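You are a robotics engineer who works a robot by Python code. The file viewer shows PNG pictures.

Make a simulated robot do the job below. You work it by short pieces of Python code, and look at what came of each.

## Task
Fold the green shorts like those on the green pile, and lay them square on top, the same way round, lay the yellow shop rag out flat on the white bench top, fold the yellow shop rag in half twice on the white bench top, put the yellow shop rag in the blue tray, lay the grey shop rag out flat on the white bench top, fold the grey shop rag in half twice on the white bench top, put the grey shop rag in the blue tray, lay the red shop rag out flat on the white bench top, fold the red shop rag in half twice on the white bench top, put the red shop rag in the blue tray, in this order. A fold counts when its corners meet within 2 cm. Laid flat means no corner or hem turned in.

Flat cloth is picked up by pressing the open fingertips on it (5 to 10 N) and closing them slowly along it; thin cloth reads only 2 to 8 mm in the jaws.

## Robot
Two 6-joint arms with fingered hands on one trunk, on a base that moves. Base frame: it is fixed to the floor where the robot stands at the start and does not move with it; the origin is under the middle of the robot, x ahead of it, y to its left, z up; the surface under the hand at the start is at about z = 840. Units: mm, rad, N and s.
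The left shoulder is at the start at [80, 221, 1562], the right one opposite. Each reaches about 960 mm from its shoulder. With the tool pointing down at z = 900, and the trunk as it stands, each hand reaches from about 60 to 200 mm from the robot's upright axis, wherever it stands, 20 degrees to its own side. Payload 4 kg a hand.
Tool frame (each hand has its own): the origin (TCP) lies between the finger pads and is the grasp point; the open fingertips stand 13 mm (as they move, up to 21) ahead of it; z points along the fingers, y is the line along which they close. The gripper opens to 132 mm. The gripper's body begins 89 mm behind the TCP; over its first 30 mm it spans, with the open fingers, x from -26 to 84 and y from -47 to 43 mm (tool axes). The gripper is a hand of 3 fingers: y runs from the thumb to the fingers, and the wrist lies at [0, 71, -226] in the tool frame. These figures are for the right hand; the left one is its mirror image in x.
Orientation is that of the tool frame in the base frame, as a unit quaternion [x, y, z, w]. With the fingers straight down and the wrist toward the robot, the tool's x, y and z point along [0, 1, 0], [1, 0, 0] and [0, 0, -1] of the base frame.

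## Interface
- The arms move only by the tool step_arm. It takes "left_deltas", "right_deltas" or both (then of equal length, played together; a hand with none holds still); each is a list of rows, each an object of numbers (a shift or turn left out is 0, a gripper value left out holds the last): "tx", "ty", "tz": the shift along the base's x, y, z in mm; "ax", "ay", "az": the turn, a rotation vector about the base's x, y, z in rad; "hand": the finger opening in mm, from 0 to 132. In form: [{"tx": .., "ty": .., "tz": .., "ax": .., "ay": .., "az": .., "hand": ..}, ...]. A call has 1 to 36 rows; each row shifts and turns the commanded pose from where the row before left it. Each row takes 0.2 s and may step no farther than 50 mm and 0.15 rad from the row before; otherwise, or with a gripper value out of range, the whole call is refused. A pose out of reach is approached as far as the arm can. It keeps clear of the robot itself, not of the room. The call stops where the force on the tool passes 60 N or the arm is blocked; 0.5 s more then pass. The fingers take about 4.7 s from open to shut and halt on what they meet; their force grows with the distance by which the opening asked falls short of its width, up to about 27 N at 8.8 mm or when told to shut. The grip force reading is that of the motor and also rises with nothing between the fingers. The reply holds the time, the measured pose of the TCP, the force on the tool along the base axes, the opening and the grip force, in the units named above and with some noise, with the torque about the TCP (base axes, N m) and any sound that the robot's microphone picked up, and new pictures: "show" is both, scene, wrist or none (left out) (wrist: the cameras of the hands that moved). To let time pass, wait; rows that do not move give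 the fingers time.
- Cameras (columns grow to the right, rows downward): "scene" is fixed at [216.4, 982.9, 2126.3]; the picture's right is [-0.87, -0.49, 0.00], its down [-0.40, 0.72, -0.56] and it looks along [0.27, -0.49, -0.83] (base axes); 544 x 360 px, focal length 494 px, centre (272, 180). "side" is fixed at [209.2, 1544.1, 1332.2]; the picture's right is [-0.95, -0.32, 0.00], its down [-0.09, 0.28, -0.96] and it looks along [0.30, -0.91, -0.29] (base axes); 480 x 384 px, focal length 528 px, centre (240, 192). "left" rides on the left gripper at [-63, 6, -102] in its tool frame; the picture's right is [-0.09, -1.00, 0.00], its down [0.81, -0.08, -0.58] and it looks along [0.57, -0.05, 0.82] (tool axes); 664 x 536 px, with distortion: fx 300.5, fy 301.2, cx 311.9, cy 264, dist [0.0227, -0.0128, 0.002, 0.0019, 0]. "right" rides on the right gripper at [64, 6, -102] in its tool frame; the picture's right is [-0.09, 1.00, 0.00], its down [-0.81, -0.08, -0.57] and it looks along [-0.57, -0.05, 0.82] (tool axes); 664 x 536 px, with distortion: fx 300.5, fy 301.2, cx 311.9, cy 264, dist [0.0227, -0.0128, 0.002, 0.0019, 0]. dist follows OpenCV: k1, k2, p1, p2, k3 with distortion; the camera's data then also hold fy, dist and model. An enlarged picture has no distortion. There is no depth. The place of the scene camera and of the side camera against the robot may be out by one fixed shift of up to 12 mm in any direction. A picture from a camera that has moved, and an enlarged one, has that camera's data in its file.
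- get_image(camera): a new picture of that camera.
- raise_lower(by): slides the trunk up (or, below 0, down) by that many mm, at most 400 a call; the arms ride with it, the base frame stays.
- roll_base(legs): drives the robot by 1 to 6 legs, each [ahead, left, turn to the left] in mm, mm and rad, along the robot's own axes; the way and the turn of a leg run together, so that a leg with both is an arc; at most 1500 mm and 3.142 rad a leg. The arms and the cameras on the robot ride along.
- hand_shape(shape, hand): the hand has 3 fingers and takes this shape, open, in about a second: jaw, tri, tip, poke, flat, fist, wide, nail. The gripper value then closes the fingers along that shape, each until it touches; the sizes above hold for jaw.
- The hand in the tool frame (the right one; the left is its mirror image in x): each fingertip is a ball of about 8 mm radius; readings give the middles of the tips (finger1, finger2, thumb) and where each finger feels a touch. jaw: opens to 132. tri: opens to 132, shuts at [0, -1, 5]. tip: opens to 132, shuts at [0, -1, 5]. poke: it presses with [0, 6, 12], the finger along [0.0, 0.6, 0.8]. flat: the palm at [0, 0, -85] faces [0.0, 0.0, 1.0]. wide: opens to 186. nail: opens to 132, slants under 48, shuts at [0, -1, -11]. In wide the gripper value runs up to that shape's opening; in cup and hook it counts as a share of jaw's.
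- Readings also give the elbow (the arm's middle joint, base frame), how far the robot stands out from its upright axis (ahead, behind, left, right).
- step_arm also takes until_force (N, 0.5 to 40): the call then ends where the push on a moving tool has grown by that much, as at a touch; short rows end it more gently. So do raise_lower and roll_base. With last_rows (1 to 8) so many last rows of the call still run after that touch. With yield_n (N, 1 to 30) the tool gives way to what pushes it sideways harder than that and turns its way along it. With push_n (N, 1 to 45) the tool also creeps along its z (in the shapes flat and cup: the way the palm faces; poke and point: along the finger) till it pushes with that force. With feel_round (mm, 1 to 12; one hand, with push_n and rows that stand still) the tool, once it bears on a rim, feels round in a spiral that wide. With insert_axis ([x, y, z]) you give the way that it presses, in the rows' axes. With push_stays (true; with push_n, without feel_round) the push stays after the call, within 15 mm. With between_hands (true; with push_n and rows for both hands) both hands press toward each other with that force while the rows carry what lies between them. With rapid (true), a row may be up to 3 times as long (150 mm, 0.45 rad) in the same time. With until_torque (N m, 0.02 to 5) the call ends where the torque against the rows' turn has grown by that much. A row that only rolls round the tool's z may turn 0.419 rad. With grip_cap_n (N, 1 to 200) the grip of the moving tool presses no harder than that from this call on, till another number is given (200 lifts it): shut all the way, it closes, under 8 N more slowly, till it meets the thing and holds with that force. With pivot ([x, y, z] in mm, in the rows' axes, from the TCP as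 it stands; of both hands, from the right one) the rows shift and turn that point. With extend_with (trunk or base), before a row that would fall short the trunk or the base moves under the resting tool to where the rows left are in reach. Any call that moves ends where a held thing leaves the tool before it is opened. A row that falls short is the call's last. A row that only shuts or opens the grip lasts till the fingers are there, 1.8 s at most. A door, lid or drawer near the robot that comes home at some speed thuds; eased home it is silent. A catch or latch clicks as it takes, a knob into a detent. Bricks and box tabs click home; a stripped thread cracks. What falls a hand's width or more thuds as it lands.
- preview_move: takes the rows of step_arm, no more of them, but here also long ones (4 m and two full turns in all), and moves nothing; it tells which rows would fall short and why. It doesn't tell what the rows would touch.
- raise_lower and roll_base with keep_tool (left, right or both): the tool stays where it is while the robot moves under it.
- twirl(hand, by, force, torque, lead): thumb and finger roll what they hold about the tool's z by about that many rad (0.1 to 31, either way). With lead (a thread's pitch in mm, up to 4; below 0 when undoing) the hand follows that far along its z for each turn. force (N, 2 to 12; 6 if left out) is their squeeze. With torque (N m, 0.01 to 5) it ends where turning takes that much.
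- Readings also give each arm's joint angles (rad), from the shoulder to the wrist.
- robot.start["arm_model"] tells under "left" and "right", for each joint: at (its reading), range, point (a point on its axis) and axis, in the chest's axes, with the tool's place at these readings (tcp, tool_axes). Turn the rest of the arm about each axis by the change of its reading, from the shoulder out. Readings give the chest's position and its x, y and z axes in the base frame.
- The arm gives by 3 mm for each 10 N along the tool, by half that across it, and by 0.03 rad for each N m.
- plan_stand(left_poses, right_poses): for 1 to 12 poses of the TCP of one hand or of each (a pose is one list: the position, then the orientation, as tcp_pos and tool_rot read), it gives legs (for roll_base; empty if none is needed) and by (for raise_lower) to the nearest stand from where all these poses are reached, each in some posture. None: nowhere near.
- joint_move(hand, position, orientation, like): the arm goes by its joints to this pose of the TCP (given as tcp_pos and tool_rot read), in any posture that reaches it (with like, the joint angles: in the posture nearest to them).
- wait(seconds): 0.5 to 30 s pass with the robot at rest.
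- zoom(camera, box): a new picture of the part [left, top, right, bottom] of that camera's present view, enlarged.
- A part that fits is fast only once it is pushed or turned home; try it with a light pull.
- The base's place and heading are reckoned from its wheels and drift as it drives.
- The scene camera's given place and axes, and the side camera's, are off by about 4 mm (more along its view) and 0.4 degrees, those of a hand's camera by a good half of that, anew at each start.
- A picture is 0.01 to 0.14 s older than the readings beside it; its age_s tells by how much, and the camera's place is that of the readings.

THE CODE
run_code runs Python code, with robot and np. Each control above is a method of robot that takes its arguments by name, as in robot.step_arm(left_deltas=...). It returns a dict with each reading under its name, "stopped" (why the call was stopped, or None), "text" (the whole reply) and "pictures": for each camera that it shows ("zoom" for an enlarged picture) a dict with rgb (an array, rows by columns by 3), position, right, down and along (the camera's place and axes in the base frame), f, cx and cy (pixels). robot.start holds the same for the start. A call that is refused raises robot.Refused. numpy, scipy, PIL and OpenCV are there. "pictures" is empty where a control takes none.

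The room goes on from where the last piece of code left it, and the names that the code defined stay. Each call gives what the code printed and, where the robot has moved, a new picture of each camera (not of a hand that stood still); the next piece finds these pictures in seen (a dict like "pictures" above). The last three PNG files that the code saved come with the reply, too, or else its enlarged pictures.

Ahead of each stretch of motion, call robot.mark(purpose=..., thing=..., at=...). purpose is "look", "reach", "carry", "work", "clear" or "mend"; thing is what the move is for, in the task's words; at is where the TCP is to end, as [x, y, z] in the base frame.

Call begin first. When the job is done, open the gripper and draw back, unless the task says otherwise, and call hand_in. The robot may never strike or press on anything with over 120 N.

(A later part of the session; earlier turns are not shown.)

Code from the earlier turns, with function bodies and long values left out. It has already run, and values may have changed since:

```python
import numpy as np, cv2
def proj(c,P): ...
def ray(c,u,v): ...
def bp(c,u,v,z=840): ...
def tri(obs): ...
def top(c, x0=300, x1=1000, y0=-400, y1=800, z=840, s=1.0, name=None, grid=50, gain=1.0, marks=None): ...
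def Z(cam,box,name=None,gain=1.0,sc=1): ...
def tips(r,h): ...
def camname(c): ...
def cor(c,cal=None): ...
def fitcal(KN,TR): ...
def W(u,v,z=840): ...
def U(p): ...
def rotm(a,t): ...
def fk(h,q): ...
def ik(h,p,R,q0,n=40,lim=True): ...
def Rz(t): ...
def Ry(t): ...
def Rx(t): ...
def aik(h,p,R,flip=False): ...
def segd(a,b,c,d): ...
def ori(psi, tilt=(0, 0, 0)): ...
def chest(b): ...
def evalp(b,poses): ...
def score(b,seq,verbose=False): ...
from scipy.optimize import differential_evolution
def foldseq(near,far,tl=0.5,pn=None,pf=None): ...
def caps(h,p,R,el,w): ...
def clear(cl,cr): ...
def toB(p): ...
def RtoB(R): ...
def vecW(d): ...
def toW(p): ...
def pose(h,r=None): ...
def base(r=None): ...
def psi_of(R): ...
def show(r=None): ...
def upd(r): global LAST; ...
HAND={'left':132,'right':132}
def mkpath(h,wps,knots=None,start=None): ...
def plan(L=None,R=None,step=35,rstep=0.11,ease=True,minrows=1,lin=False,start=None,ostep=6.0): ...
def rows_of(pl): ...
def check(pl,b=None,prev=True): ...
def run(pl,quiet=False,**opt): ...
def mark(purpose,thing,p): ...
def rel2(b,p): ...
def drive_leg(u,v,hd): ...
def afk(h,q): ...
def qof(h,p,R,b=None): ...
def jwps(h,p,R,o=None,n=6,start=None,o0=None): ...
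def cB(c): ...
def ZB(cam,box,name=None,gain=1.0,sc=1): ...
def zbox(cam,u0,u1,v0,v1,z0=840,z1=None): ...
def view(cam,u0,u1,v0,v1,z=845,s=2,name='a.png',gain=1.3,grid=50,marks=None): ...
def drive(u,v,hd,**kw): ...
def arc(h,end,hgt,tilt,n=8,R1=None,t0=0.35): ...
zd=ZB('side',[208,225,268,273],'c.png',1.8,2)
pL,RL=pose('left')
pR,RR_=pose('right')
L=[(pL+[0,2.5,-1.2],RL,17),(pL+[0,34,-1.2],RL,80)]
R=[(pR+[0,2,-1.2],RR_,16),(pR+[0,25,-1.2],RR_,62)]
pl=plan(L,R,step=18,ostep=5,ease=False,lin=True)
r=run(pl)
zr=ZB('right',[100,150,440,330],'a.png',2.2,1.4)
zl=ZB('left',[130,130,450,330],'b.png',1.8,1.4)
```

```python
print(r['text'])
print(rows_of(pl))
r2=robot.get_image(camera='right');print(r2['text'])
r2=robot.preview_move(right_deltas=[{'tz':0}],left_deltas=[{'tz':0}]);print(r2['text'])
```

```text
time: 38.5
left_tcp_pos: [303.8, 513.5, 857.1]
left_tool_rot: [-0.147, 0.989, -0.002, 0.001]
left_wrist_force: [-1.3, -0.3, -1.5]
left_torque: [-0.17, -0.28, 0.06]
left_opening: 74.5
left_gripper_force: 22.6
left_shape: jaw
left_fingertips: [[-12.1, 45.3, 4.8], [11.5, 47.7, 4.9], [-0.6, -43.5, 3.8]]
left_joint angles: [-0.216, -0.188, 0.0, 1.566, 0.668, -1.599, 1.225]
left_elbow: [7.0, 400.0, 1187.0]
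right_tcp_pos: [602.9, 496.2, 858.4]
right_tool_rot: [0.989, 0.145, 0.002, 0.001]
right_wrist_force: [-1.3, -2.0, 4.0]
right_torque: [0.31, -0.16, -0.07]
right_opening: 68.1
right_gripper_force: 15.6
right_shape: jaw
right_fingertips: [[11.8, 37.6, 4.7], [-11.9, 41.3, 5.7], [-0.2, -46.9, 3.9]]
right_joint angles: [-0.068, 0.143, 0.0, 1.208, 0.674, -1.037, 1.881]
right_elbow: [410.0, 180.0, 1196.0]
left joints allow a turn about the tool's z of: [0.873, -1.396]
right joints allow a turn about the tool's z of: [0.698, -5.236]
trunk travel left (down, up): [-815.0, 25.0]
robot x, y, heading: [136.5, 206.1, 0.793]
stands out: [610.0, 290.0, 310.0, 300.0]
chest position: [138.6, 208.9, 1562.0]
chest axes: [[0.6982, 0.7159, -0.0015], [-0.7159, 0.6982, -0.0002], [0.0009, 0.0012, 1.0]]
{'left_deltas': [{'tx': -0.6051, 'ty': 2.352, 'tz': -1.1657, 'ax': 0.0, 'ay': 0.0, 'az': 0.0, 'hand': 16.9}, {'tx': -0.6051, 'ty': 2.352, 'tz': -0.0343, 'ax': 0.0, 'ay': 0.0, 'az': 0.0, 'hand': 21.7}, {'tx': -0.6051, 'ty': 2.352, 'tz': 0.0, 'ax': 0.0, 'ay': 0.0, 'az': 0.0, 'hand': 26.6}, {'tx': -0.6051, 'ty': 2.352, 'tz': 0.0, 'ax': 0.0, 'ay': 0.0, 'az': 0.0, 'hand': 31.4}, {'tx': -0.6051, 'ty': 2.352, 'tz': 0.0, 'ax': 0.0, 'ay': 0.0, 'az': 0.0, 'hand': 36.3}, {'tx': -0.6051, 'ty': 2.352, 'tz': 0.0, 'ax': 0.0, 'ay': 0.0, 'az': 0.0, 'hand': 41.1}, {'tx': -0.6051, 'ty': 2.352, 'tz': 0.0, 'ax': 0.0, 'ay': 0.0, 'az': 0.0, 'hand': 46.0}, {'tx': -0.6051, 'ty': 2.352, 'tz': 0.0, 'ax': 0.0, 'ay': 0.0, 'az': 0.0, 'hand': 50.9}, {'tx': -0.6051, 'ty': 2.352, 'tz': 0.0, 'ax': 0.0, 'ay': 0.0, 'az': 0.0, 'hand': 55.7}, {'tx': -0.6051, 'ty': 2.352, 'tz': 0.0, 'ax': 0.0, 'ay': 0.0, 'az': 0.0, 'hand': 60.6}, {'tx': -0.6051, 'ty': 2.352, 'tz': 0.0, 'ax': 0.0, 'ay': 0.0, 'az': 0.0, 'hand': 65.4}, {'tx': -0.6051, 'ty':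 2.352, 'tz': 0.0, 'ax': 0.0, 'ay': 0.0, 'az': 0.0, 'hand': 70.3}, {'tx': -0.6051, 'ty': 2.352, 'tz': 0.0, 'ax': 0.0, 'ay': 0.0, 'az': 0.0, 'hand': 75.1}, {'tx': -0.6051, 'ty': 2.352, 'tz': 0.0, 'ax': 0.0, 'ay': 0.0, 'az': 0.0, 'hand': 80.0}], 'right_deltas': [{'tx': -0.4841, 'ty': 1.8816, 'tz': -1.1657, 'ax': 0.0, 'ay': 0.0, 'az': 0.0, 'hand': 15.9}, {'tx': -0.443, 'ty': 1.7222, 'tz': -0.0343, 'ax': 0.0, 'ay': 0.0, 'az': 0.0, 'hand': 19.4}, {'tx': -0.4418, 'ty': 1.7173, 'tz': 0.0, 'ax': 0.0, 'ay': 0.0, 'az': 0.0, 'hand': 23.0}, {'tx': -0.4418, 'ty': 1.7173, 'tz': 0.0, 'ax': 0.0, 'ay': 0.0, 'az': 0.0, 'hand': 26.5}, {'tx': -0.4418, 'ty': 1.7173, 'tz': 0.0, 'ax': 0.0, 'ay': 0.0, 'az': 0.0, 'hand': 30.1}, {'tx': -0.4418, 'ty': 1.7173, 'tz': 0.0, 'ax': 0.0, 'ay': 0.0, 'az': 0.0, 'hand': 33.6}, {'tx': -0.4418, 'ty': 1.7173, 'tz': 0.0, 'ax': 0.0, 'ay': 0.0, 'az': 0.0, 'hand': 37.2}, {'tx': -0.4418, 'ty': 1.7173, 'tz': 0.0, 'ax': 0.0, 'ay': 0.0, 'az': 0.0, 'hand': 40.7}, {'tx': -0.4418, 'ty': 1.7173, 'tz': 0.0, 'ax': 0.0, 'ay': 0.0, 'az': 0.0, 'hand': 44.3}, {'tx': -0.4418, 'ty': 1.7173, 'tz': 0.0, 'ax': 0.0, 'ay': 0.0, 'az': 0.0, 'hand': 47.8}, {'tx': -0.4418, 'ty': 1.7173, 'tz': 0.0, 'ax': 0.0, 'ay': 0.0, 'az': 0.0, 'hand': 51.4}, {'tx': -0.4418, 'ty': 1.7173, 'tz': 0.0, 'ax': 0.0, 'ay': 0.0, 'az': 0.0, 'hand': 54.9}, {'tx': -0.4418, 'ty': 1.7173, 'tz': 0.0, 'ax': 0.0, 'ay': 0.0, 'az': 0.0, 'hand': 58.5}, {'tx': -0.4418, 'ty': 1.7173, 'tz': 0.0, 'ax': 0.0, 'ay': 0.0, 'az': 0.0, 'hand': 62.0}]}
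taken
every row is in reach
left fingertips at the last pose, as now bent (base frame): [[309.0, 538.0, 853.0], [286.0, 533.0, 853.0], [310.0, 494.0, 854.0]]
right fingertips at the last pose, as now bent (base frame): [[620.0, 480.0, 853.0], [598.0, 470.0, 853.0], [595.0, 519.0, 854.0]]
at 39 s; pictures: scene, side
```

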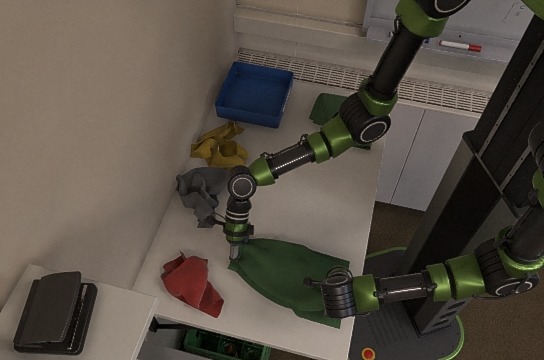

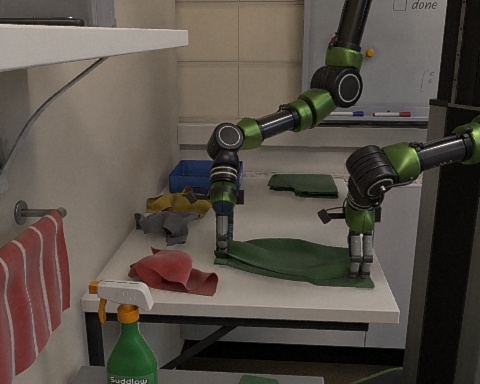

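```python
rows=[{'tz':3},{'tz':4},{'tz':0},{'tz':0}]
mark('mend','green shorts',pose('left')[0]+[0,0,7])
r=upd(robot.step_arm(left_deltas=rows,right_deltas=rows));show()
print(r['left_fingertips'],r['right_fingertips'])
c=view('scene',330,760,150,560,z=852,s=2.2,name='a.png',gain=1.5)
za=ZB('side',zbox('side',340,760,220,520,840,930),'b.png',1.5,2)
```

```text
t 40.5 stopped None base [ 182.04  166.11    0.55 1562.  ]
left [418.2 419.7 864. ] psi 1.61 z [ 0. -0. -1.] F [-1.4  0.6 -3.9] open 29.0 grip 0.3 q [-0.22 -0.19  1.59  0.67 -1.61  1.24]
right [702.1 328.2 863.4] psi -1.53 z [ 0. -0. -1.] F [-2.2 -2.   1. ] open 32.2 grip 0.6 q [-0.07  0.14  1.23  0.67 -1.05  1.9 ]
  | left joints allow a turn about the tool's z of: [0.873, -1.396]
  | right joints allow a turn about the tool's z of: [0.698, -5.236]
[[-12.0, 21.5, 4.4], [11.6, 24.0, 4.8], [0.3, -22.3, 4.0]] [[12.2, 21.2, 4.3], [-11.7, 24.1, 4.9], [-0.4, -26.1, 3.7]]
at 41 s; pictures: scene, right, left, side, a.png, b.png
```

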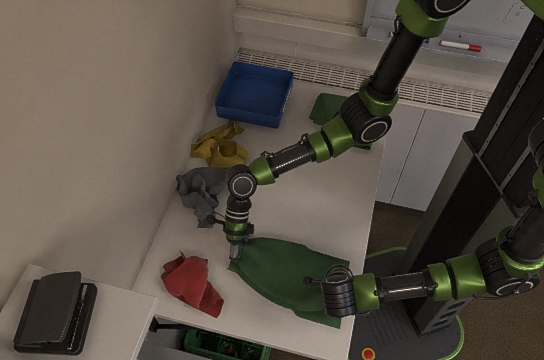

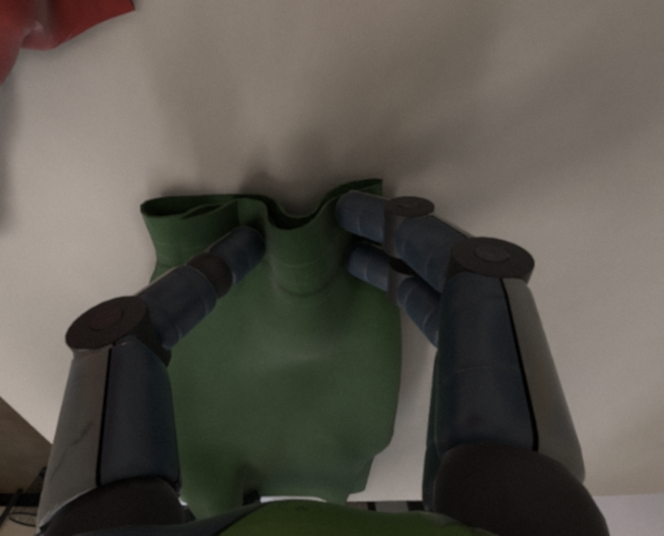

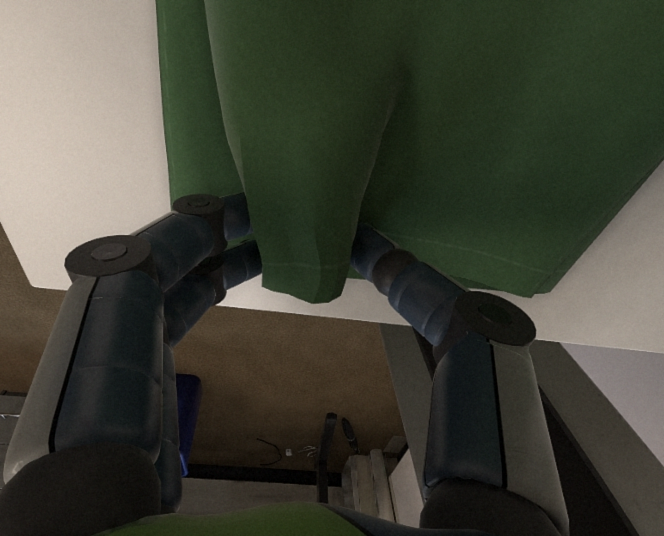

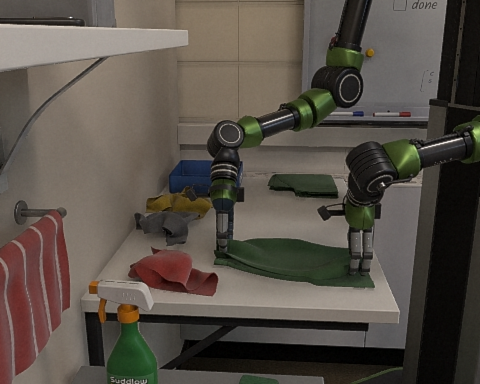

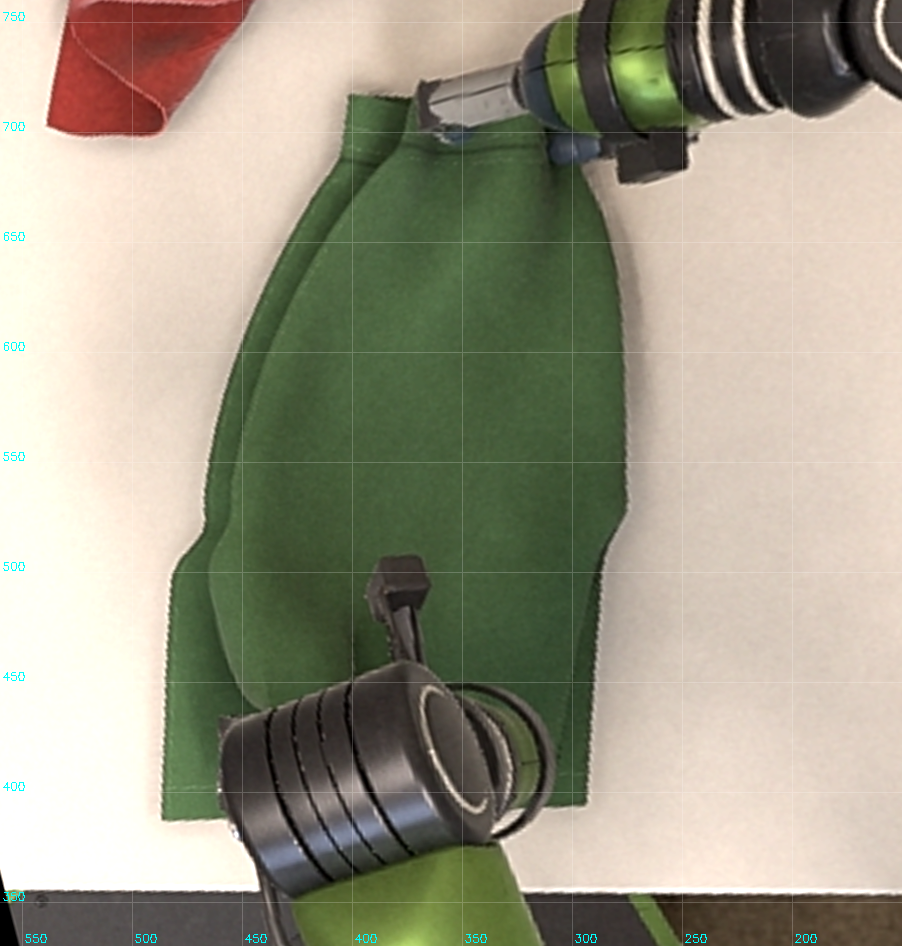

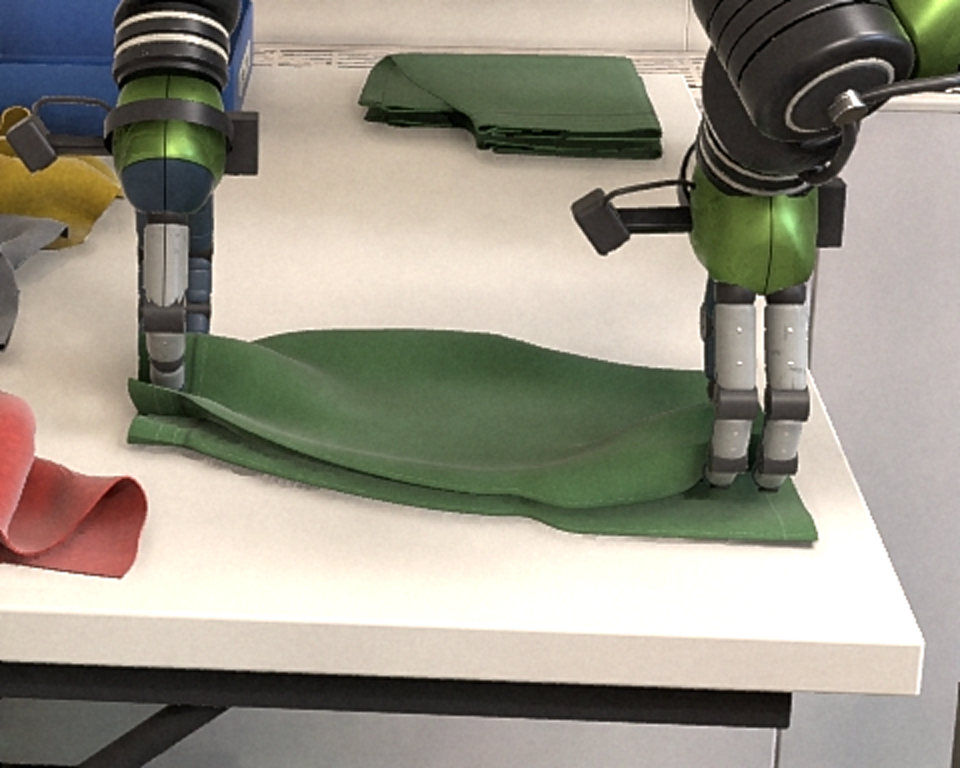

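```python
rl=[{'hand':70},{'tz':15},{'tz':25},{'tz':10}];rr=[{'hand':70},{'tz':15},{'tz':25},{'tz':10}]
mark('clear','green shorts',pose('left')[0]+[0,0,50])
r=upd(robot.step_arm(left_deltas=rl,right_deltas=rr));show();HAND['left']=HAND['right']=70
c=view('scene',330,760,150,560,z=852,s=2.2,name='a.png',gain=1.5)
za=ZB('side',zbox('side',340,760,220,520,840,930),'b.png',1.5,2)
zr=ZB('right',[160,110,440,290],'c.png',2.2,1.4)
```

```text
t 42.5 stopped None base [ 182.29  166.25    0.55 1562.  ]
left [418.2 419.7 913.5] psi 1.61 z [ 0. -0. -1.] F [-1.3  0.2 -3.4] open 69.2 grip 0.1 q [-0.22 -0.22  1.76  0.68 -1.73  1.33]
right [702.5 328.3 913.4] psi -1.53 z [ 0. -0. -1.] F [-2.4 -1.9  0.5] open 69.5 grip 0.0 q [-0.07  0.1   1.43  0.62 -1.18  2.  ]
  | left joints allow a turn about the tool's z of: [0.524, -1.396]
  | right joints allow a turn about the tool's z of: [0.698, -1.571]
at 43 s; pictures: scene, right, left, side, a.png, b.png, c.png
```

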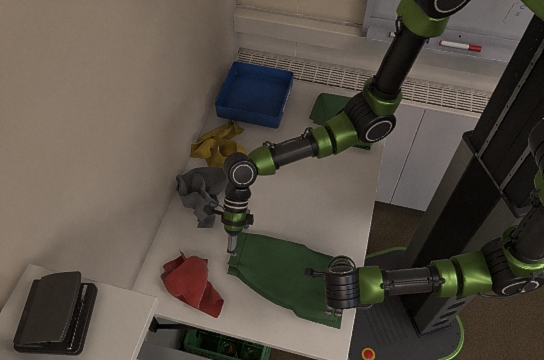

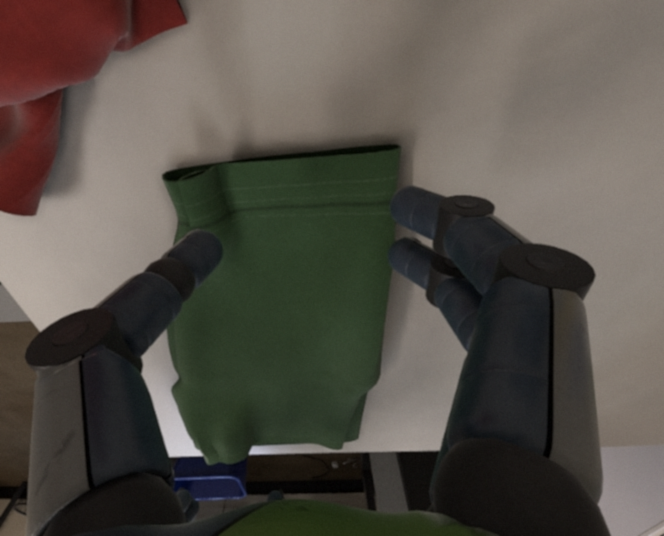

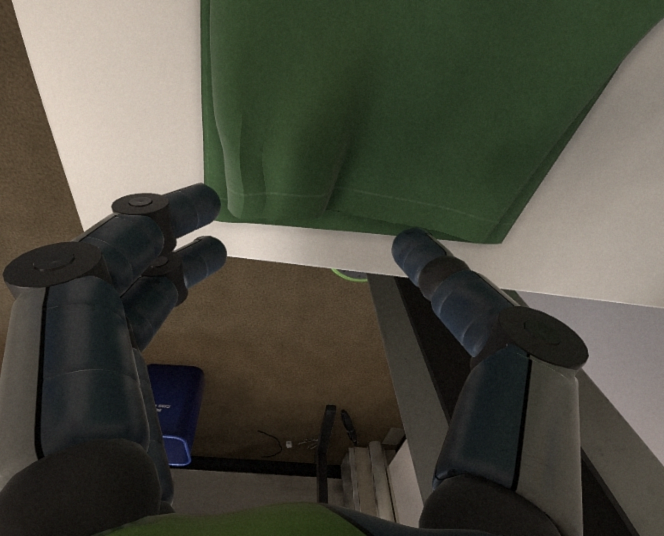

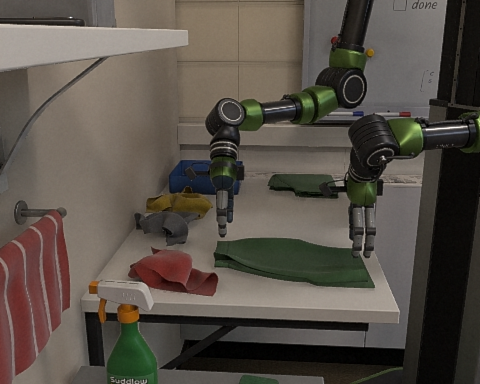

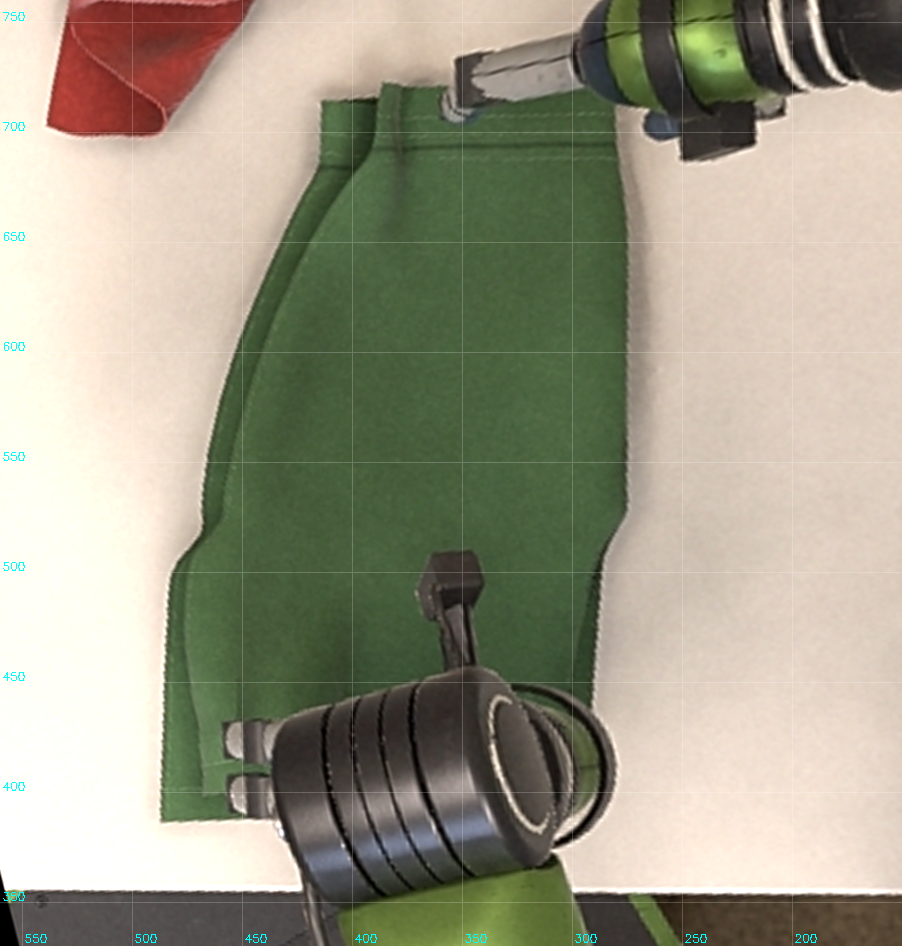

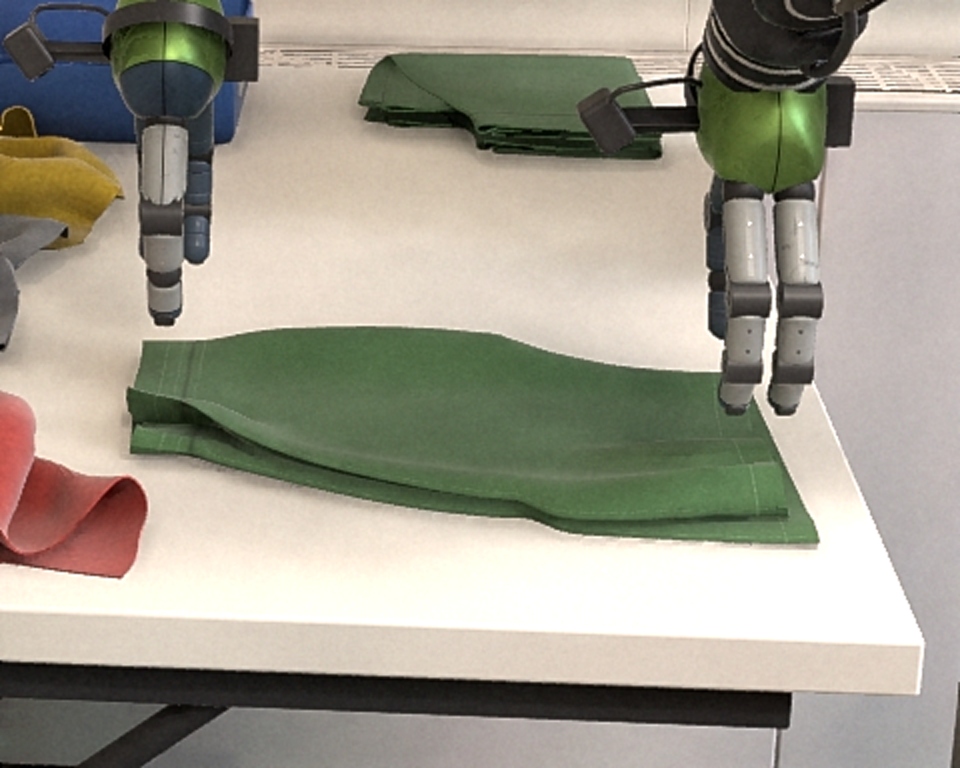

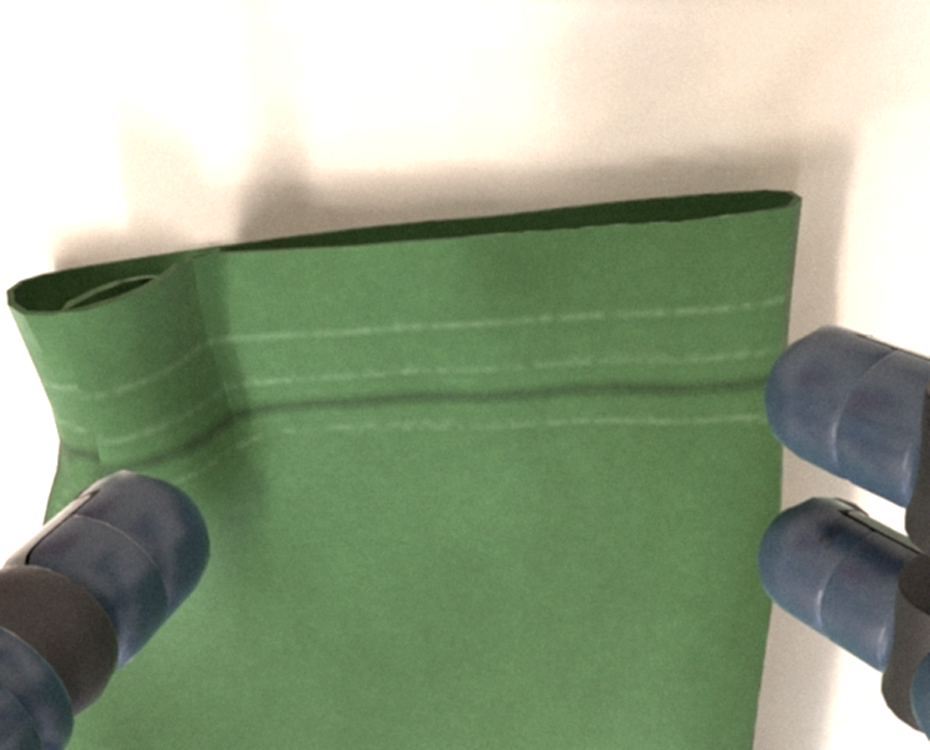

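```python
def tl(psi,t): return ori(psi,(-t,0,0))
def seqR(t1,t2):
    return [{'right':((693,376,858),ori(0))},{'right':((600,330,1190),ori(-0.2,(0,-0.3,0)))},{'right':((497,-150,1195),tl(-np.pi/2,t1))},{'right':((497,-290,1080),tl(-np.pi/2,t1))},{'right':((497,-150,890),tl(-np.pi/2,t2))}]
def seqL(ps,t1,t2):
    return [{'left':((693,376,858),ori(ps))},{'left':((560,330,1190),ori(ps-0.2))},{'left':((497,-150,1195),tl(ps-np.pi/2,t1))},{'left':((497,-290,1080),tl(ps-np.pi/2,t1))},{'left':((497,-150,890),tl(ps-np.pi/2,t2))}]
def seqR2(t1,t2):
    return [{'right':((693,376,858),ori(np.pi))},{'right':((560,330,1190),ori(np.pi-.2))},{'right':((497,-150,1195),tl(np.pi/2,t1))},{'right':((497,-290,1080),tl(np.pi/2,t1))},{'right':((497,-150,890),tl(np.pi/2,t2))}]
print('now');score(base(),seqR(.5,.7),True);score(base(),seqL(3.0,0,.6),True);score(base(),seqR2(0,.6),True)
for nm,seq in(('R',seqR(.5,.7)),('L',seqL(np.pi,0,.6)),('R2',seqR2(0,.6))):
    r_=differential_evolution(lambda b:-score(b,seq),[(50,220),(0,400),(-0.9,0.9),(1300,1565)],seed=0,maxiter=25,popsize=10,polish=False)
    print(nm,r_.x.round(2),-r_.fun);score(r_.x,seq,True)
```

```text
now
{'right': ([-0.18, 0.74, 0.21, 0.44, -1.52, 0.58], np.float64(-0.01), 1312)} 999
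{'right': ([-0.35, 0.22, 2.16, 0.6, -2.43, 1.53], np.float64(-0.42), 1205)} 999
{'right': ([1.27, -0.29, 2.72, 0.27, -2.54, 1.06], np.float64(-0.54), 1192)} 999
{'right': ([1.63, -0.18, 2.23, 0.12, -2.22, 0.55], np.float64(-0.22), 1186)} 999
{'right': ([1.05, -0.57, 1.9, -0.0, -1.33, 1.07], np.float64(0.58), 1225)} 999
{'left': ([-0.56, 0.4, 0.84, 0.16, -0.54, 2.91], np.float64(0.09), 1232)} 999
{'left': ([-0.65, 0.16, 2.21, 0.15, -1.68, 2.98], np.float64(0.03), 1198)} 999
{'left': ([-1.45, 0.73, 1.28, 0.49, -1.5, 2.42], np.float64(0.42), 1308)} 999
{'left': ([-1.57, 1.12, 0.21, 0.58, -0.85, 2.17], np.float64(-0.42), 1436)} 999
{'left': ([-1.31, 0.67, 0.21, 1.79, -0.88, 0.82], np.float64(-0.17), 1294)} 999
{'right': ([-0.4, 0.23, 1.08, -0.68, -0.98, -1.9], np.float64(0.67), 1206)} 999
{'right': ([-0.65, 0.13, 2.24, -0.8, -2.06, -2.25], np.float64(-0.05), 1196)} 999
{'right': ([1.15, -0.36, 2.75, -0.59, -1.88, -2.51], np.float64(-0.18), 1198)} 999
{'right': ([1.59, -0.24, 2.27, -0.33, -1.41, -2.67], np.float64(0.28), 1189)} 999
{'right': ([0.4, -0.53, 1.65, -1.26, -1.58, -1.1], np.float64(0.43), 1218)} 999
R [ 203.48   55.29    0.67 1562.8 ] -0.3191474976480997
{'right': ([-0.21, 0.77, 0.21, 0.52, -1.48, 0.71], np.float64(-0.29), 1322)} 999
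{'right': ([-0.42, 0.33, 1.98, 0.55, -2.3, 1.65], np.float64(-0.29), 1221)} 999
{'right': ([1.0, -0.61, 2.88, 0.26, -2.32, 1.42], np.float64(-0.32), 1233)} 999
{'right': ([1.73, -0.46, 2.44, 0.12, -2.15, 0.57], np.float64(-0.14), 1209)} 999
{'right': ([0.54, -0.71, 1.95, -0.0, -1.24, 1.7], np.float64(0.44), 1253)} 999
L [ 213.02    0.37    0.46 1564.86] 0.23849165296454755
{'left': ([-0.14, 0.3, 0.97, 0.35, -0.63, 2.61], np.float64(0.39), 1219)} 999
{'left': ([-0.11, 0.07, 2.3, 0.35, -1.74, 2.76], np.float64(0.24), 1194)} 999
{'left': ([-1.24, 0.33, 1.95, 0.48, -1.73, 2.56], np.float64(0.27), 1224)} 999
{'left': ([-1.42, 0.48, 1.35, 0.4, -1.26, 2.52], np.float64(0.45), 1252)} 999
{'left': ([-1.02, 0.07, 1.13, 1.49, -0.97, 1.3], np.float64(0.75), 1194)} 999
R2 [  59.64  398.31    0.28 1564.57] 0.23704349390765023
{'right': ([-0.1, 0.29, 0.99, -0.4, -0.66, -2.53], np.float64(0.48), 1217)} 999
{'right': ([-0.16, 0.07, 2.31, -0.4, -1.77, -2.71], np.float64(0.24), 1194)} 999
{'right': ([1.03, 0.28, 2.04, -0.5, -1.77, -2.56], np.float64(0.24), 1215)} 999
{'right': ([1.23, 0.41, 1.47, -0.4, -1.3, -2.53], np.float64(0.47), 1237)} 999
{'right': ([0.79, 0.01, 1.21, -1.47, -1.01, -1.32], np.float64(0.88), 1190)} 999
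at 43 s; pictures: none, as the robot has not moved
```

```python
pR,RR_=pose('right')
pl=plan(R=[((703,343,888),RR_),((703,349,870),RR_),((703,352,857),RR_)],step=14)
mark('work','green shorts',(703,352,857))
r=run(pl)
zr=ZB('right',[100,150,440,330],'a.png',2.2,1.4)
pl=plan(R=[((703,352,875),RR_),((700,335,935),RR_)],step=25)
mark('clear','green shorts',(700,335,935))
r=run(pl)
zr=ZB('right',[160,110,440,290],'b.png',2.2,1.4);zd=ZB('side',[208,225,268,273],'c.png',1.8,2)
```

```text
t 44.5 stopped None base [ 181.58  165.92    0.55 1562.1 ]
left [418.1 419.9 913.9] psi 1.61 z [ 0. -0. -1.] F [-1.4  0.8 -2.7] open 69.2 grip 0.1 q [-0.22 -0.22  1.76  0.68 -1.73  1.33]
right [703.2 352.  858.7] psi -1.53 z [ 0. -0. -1.] F [-3.  -2.8  4.7] open 69.9 grip 0.1 q [-0.11  0.19  1.15  0.67 -1.    1.92]
  | right joints allow a turn about the tool's z of: [0.698, -1.745]
t 46.1 stopped None base [ 182.02  166.01    0.55 1562.  ]
left [418.5 420.  913.9] psi 1.61 z [ 0. -0. -1.] F [-1.9  0.5 -3.3] open 69.2 grip 0.0 q [-0.22 -0.22  1.76  0.68 -1.73  1.33]
right [699.8 334.8 933.8] psi -1.53 z [ 0. -0. -1.] F [-2.2 -2.   1.1] open 69.7 grip 0.0 q [-0.08  0.1   1.49  0.6  -1.22  2.05]
  | right joints allow a turn about the tool's z of: [0.698, -1.396]
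at 46 s; pictures: scene, right, side, a.png, b.png, c.png
```

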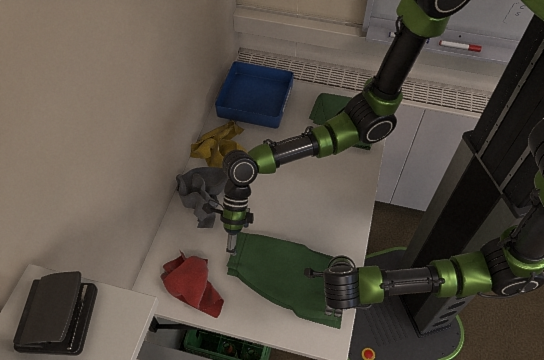

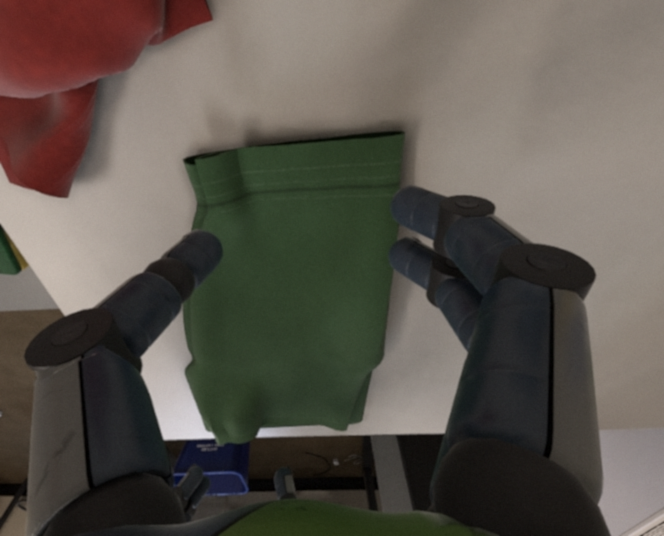

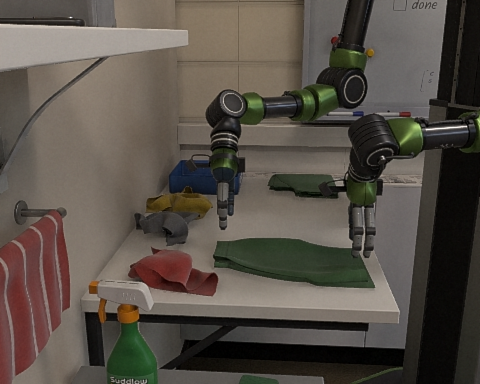

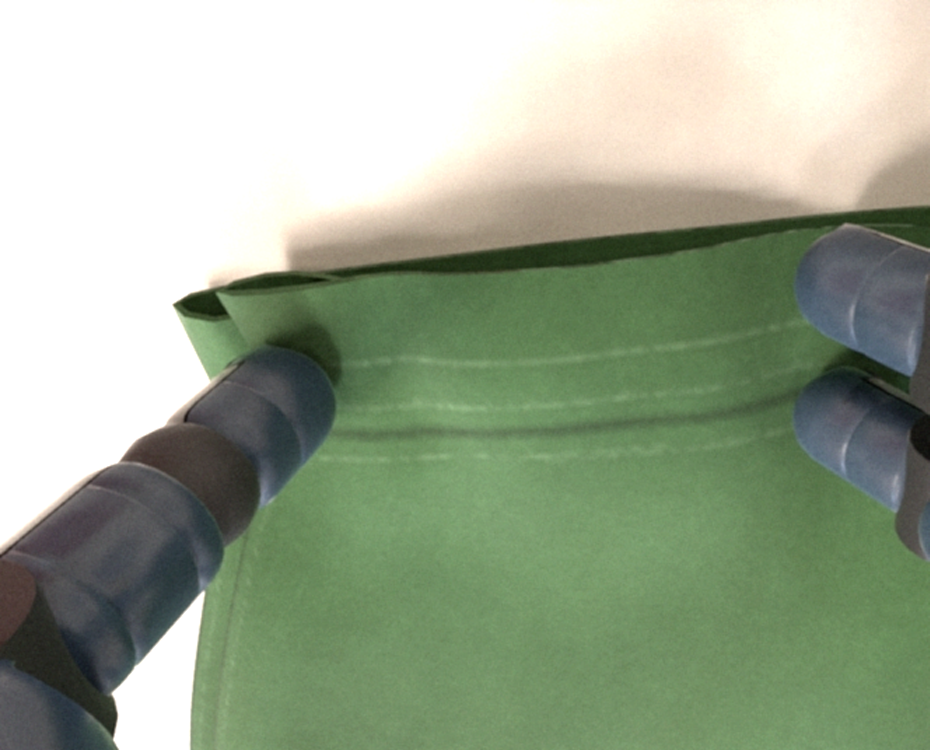

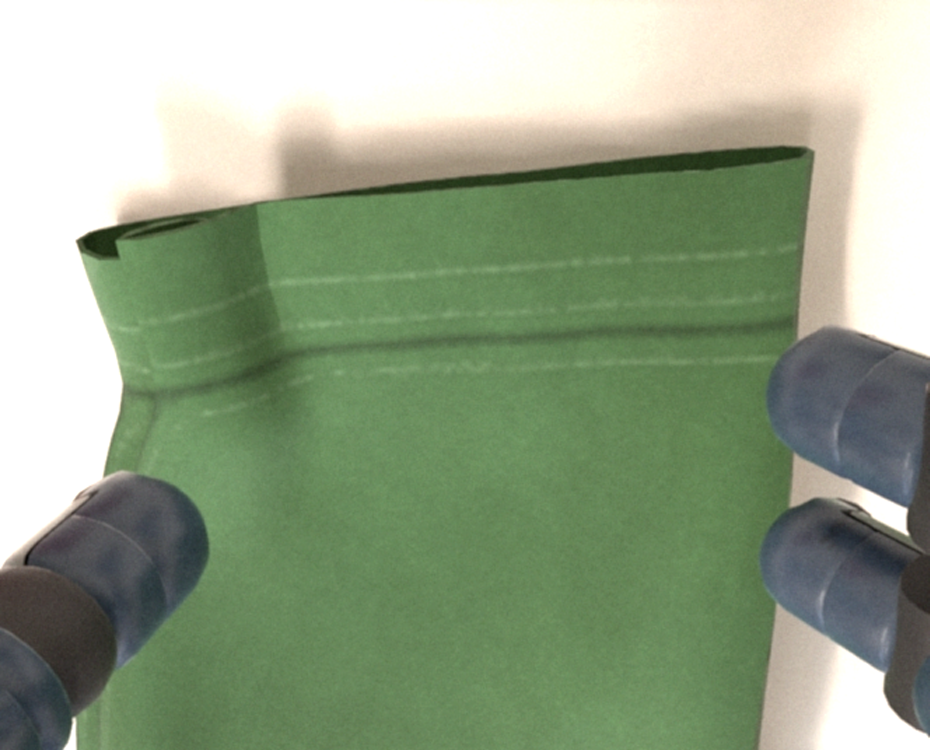

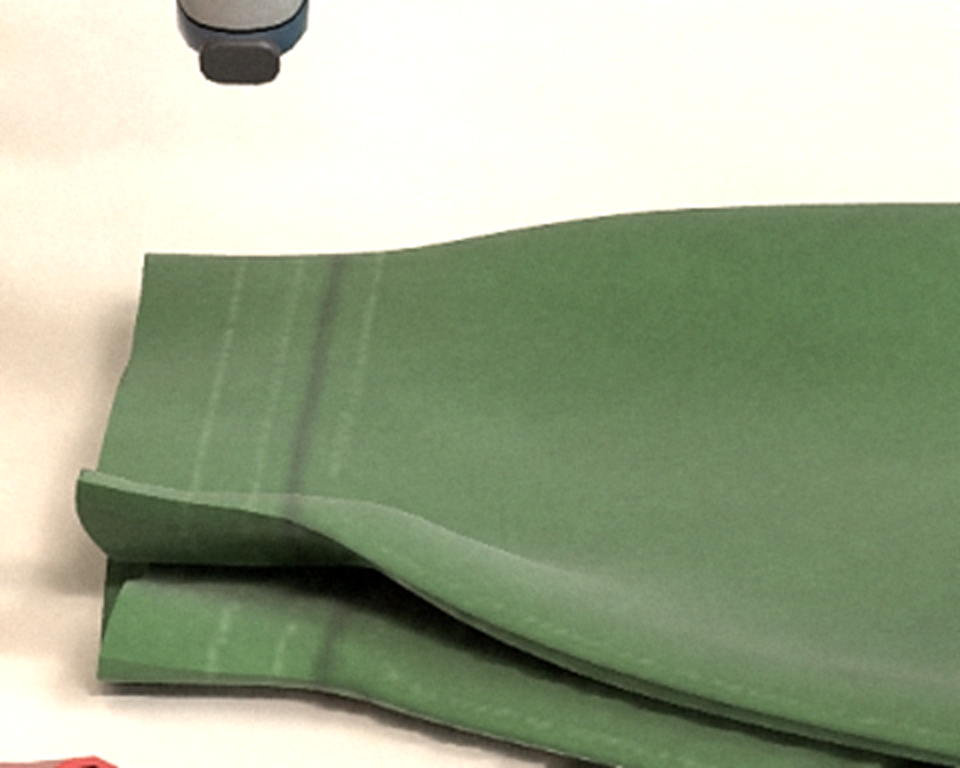

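```python
def seqL2(b,rp):
    s=[{'left':((683,365,858),ori(np.pi))},{'left':((590,340,1150),ori(np.pi-0.1))},{'left':((560,100,1170),ori(2.2))},{'left':((487,-150,1160),tl(np.pi/2,0))},{'left':((487,-300,1020),tl(np.pi/2,0))},{'left':((487,-180,890),tl(np.pi/2,.6))},{'left':((487,-90,900),tl(np.pi/2,.6))}]
    for d in s: d['right']=(rel2(b,rp),ori(-2.0+b[2]))
    return s
for b in([200,120,-0.3,1562],[200,100,-0.1,1562],[210,80,0.0,1562],[200,90,-0.2,1540]):
    for rp in((130,-300,960),(200,-330,960)):
        print(b,rp,rel2(b,rp).round(),round(score(b,seqL2(b,rp)),2))
b=[205,100,-0.15,1562];score(b,seqL2(b,(150,-310,960)),True)
c=view('scene',330,760,220,560,z=850,s=2.2,name='a.png',gain=1.5)
top(cB(seen['right']),600,760,240,460,z=848,s=4,name='b.png',gain=1.8,grid=20)
```

```text
[200, 120, -0.3, 1562] (130, -300, 960) [ 236. -205.  960.] -0.07
[200, 120, -0.3, 1562] (200, -330, 960) [ 294. -254.  960.] -0.04
[200, 100, -0.1, 1562] (130, -300, 960) [ 299. -211.  960.] -0.07
[200, 100, -0.1, 1562] (200, -330, 960) [ 366. -248.  960.] 0.03
[210, 80, 0.0, 1562] (130, -300, 960) [ 340. -220.  960.] -0.07
[210, 80, 0.0, 1562] (200, -330, 960) [ 410. -250.  960.] -0.12
[200, 90, -0.2, 1540] (130, -300, 960) [ 268. -230.  960.] -0.13
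[200, 90, -0.2, 1540] (200, -330, 960) [ 330. -273.  960.] -0.03
{'left': ([0.34, -0.16, 1.54, 0.19, -0.7, 2.84], np.float64(0.16), 1186), 'right': ([1.28, -0.61, 2.15, 0.5, -2.05, 0.84], np.float64(-0.04), 1232)} 130
{'left': ([0.34, -0.32, 2.55, 0.19, -1.56, 2.91], np.float64(0.01), 1194), 'right': ([1.28, -0.61, 2.15, 0.5, -2.05, 0.84], np.float64(-0.04), 1232)} 109
{'left': ([-0.47, -0.15, 2.48, 0.2, -1.66, 2.91], np.float64(0.08), 1186), 'right': ([1.28, -0.61, 2.15, 0.5, -2.05, 0.84], np.float64(-0.04), 1232)} 143
{'left': ([-0.99, 0.24, 1.98, 0.27, -1.57, 2.8], np.float64(0.2), 1208), 'right': ([1.28, -0.61, 2.15, 0.5, -2.05, 0.84], np.float64(-0.04), 1232)} 67
{'left': ([-1.1, 0.52, 1.13, 0.24, -0.99, 2.76], np.float64(0.24), 1256), 'right': ([1.28, -0.61, 2.15, 0.5, -2.05, 0.84], np.float64(-0.04), 1232)} 33
{'left': ([-0.89, -0.0, 1.22, 1.63, -0.51, 1.34], np.float64(0.9), 1188), 'right': ([1.28, -0.61, 2.15, 0.5, -2.05, 0.84], np.float64(-0.04), 1232)} 112
{'left': ([-0.73, -0.21, 1.46, 1.53, -0.67, 1.4], np.float64(0.94), 1188), 'right': ([1.28, -0.61, 2.15, 0.5, -2.05, 0.84], np.float64(-0.04), 1232)} 141
at 46 s; pictures: a.png, b.png
```

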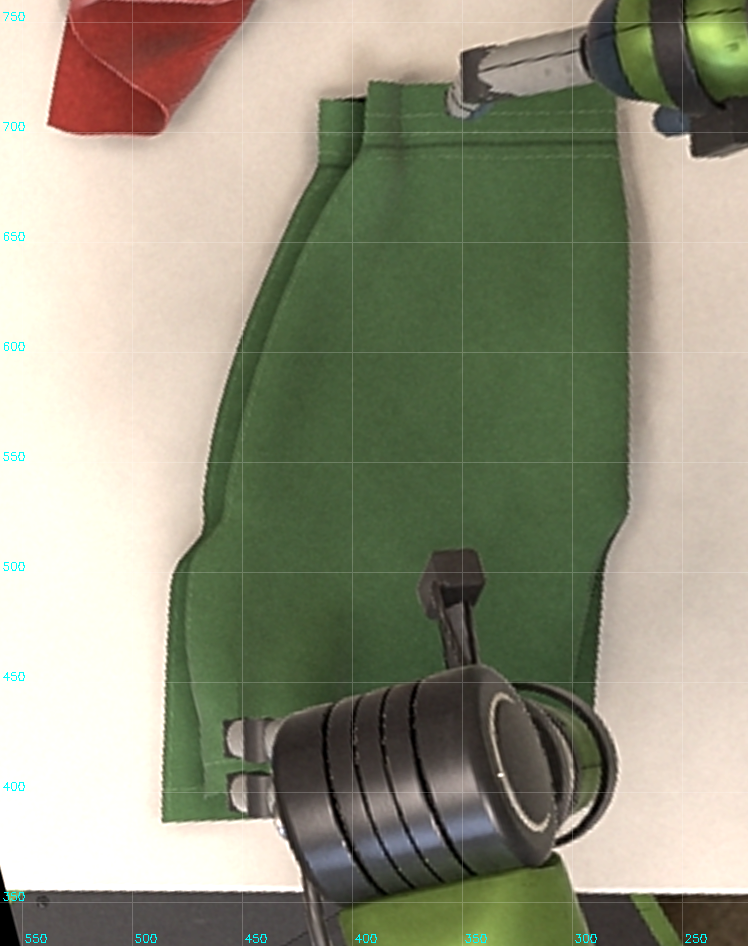

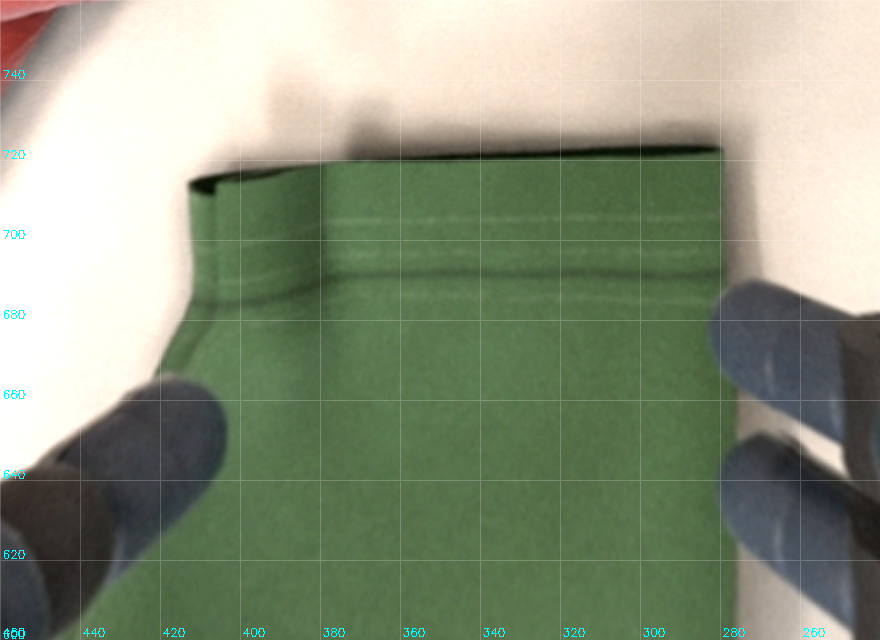

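```python
B2=np.array([205,100,-0.12,1562]);b=base()
def viaB(B,p,R,b=None):
    b=base() if b is None else b
    Rr=Rz(b[2]-B[2]);return Rr@(np.array(p,float)-[B[0],B[1],0])+[b[0],b[1],0],Rr@R
pl_,Rl_=viaB(B2,(682,365,935),ori(np.pi+0.035))
L=jwps('left',pl_,Rl_,80);R=jwps('right',rel2(b,(200,-300,950)),ori(-2.3+b[2]),50)
for a,c in zip(L,R): print(a[0].round(),c[0].round())
pl=plan(L,R,step=45,rstep=0.14);check(pl,prev=False)
s=seqL2(B2,(200,-300,950))
for d in s: d['right']=(d['right'][0],ori(-2.3+B2[2]))
s[1]['left']=((630,330,1130),ori(np.pi-.1));s[0]['left']=((682,365,858),ori(np.pi+.035))
print(score(B2,s,True))
```

```text
[414. 470. 911.] [702. 241. 921.]
[406. 513. 911.] [683. 159. 914.]
[399. 552. 914.] [648.  93. 914.]
[395. 589. 918.] [603.  47. 920.]
[394. 627. 925.] [555.  21. 932.]
[393. 669. 935.] [509.  13. 950.]
rows 19 margin(row,joint) {'left': (0.03, 19, 5), 'right': (0.29, 19, 4)} clear (148, 19)
{'left': ([0.29, -0.15, 1.53, 0.14, -0.69, 2.93], np.float64(0.07), 1186), 'right': ([1.03, -0.62, 2.13, 0.67, -1.71, 1.3], np.float64(0.29), 1235)} 156
{'left': ([0.23, -0.22, 2.41, 0.13, -1.5, 2.97], np.float64(0.03), 1188), 'right': ([1.03, -0.62, 2.13, 0.67, -1.71, 1.3], np.float64(0.29), 1235)} 144
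{'left': ([-0.5, -0.13, 2.47, 0.21, -1.66, 2.91], np.float64(0.09), 1186), 'right': ([1.03, -0.62, 2.13, 0.67, -1.71, 1.3], np.float64(0.29), 1235)} 167
{'left': ([-1.01, 0.26, 1.96, 0.28, -1.56, 2.8], np.float64(0.21), 1210), 'right': ([1.03, -0.62, 2.13, 0.67, -1.71, 1.3], np.float64(0.29), 1235)} 87
{'left': ([-1.13, 0.53, 1.1, 0.25, -0.98, 2.75], np.float64(0.26), 1260), 'right': ([1.03, -0.62, 2.13, 0.67, -1.71, 1.3], np.float64(0.29), 1235)} 34
{'left': ([-0.91, 0.02, 1.2, 1.63, -0.52, 1.34], np.float64(0.87), 1188), 'right': ([1.03, -0.62, 2.13, 0.67, -1.71, 1.3], np.float64(0.29), 1235)} 84
{'left': ([-0.75, -0.19, 1.45, 1.52, -0.68, 1.41], np.float64(0.96), 1187), 'right': ([1.03, -0.62, 2.13, 0.67, -1.71, 1.3], np.float64(0.29), 1235)} 133
0.030822920407898913
at 46 s; pictures: none, as the robot has not moved
```

```python
B2=np.array([205,70,-0.06,1562]);b=base()
pl_,Rl_=viaB(B2,(682,365,935),ori(np.pi+0.035))
L=jwps('left',pl_,Rl_,80);R=jwps('right',rel2(b,(110,-300,945)),ori(-2.9+b[2]),50)
for a,c in zip(L,R): print(a[0].round(),c[0].round())
pl=plan(L,R,step=45,rstep=0.14);check(pl,prev=False)
s=seqL2(B2,(110,-300,945))
for d in s: d['right']=(d['right'][0],ori(-2.9+B2[2]))
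s[1]['left']=((630,330,1130),ori(np.pi-.1));s[0]['left']=((682,365,858),ori(np.pi+.035))
print(score(B2,s,True))
```

```text
[418. 470. 911.] [721. 181. 913.]
[414. 515. 912.] [686.  53. 901.]
[410. 556. 914.] [616. -32. 899.]
[408. 595. 918.] [537. -69. 905.]
[407. 636. 925.] [470. -64. 921.]
[406. 680. 935.] [432. -33. 945.]
rows 19 margin(row,joint) {'left': (0.12, 19, 5), 'right': (-0.04, 19, 0)} clear (110, 17)
{'left': ([0.3, -0.11, 1.48, 0.2, -0.7, 2.83], np.float64(0.17), 1186), 'right': ([1.9, -0.76, 2.17, 0.59, -1.79, 1.01], np.float64(-0.04), 1264)} 113
{'left': ([0.25, -0.18, 2.37, 0.19, -1.52, 2.9], np.float64(0.1), 1187), 'right': ([1.9, -0.76, 2.17, 0.59, -1.79, 1.01], np.float64(-0.04), 1264)} 116
{'left': ([-0.45, -0.14, 2.47, 0.27, -1.68, 2.84], np.float64(0.09), 1186), 'right': ([1.9, -0.76, 2.17, 0.59, -1.79, 1.01], np.float64(-0.04), 1264)} 60
{'left': ([-1.02, 0.22, 2.01, 0.31, -1.59, 2.76], np.float64(0.24), 1205), 'right': ([1.9, -0.76, 2.17, 0.59, -1.79, 1.01], np.float64(-0.04), 1264)} -67
{'left': ([-1.15, 0.47, 1.2, 0.27, -1.03, 2.72], np.float64(0.28), 1247), 'right': ([1.9, -0.76, 2.17, 0.59, -1.79, 1.01], np.float64(-0.04), 1264)} -95
{'left': ([-0.9, -0.02, 1.25, 1.6, -0.58, 1.35], np.float64(0.94), 1187), 'right': ([1.9, -0.76, 2.17, 0.59, -1.79, 1.01], np.float64(-0.04), 1264)} 52
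{'left': ([-0.71, -0.22, 1.47, 1.5, -0.76, 1.39], np.float64(0.94), 1188), 'right': ([1.9, -0.76, 2.17, 0.59, -1.79, 1.01], np.float64(-0.04), 1264)} 94
-0.47568944145904496
at 46 s; pictures: none, as the robot has not moved
```

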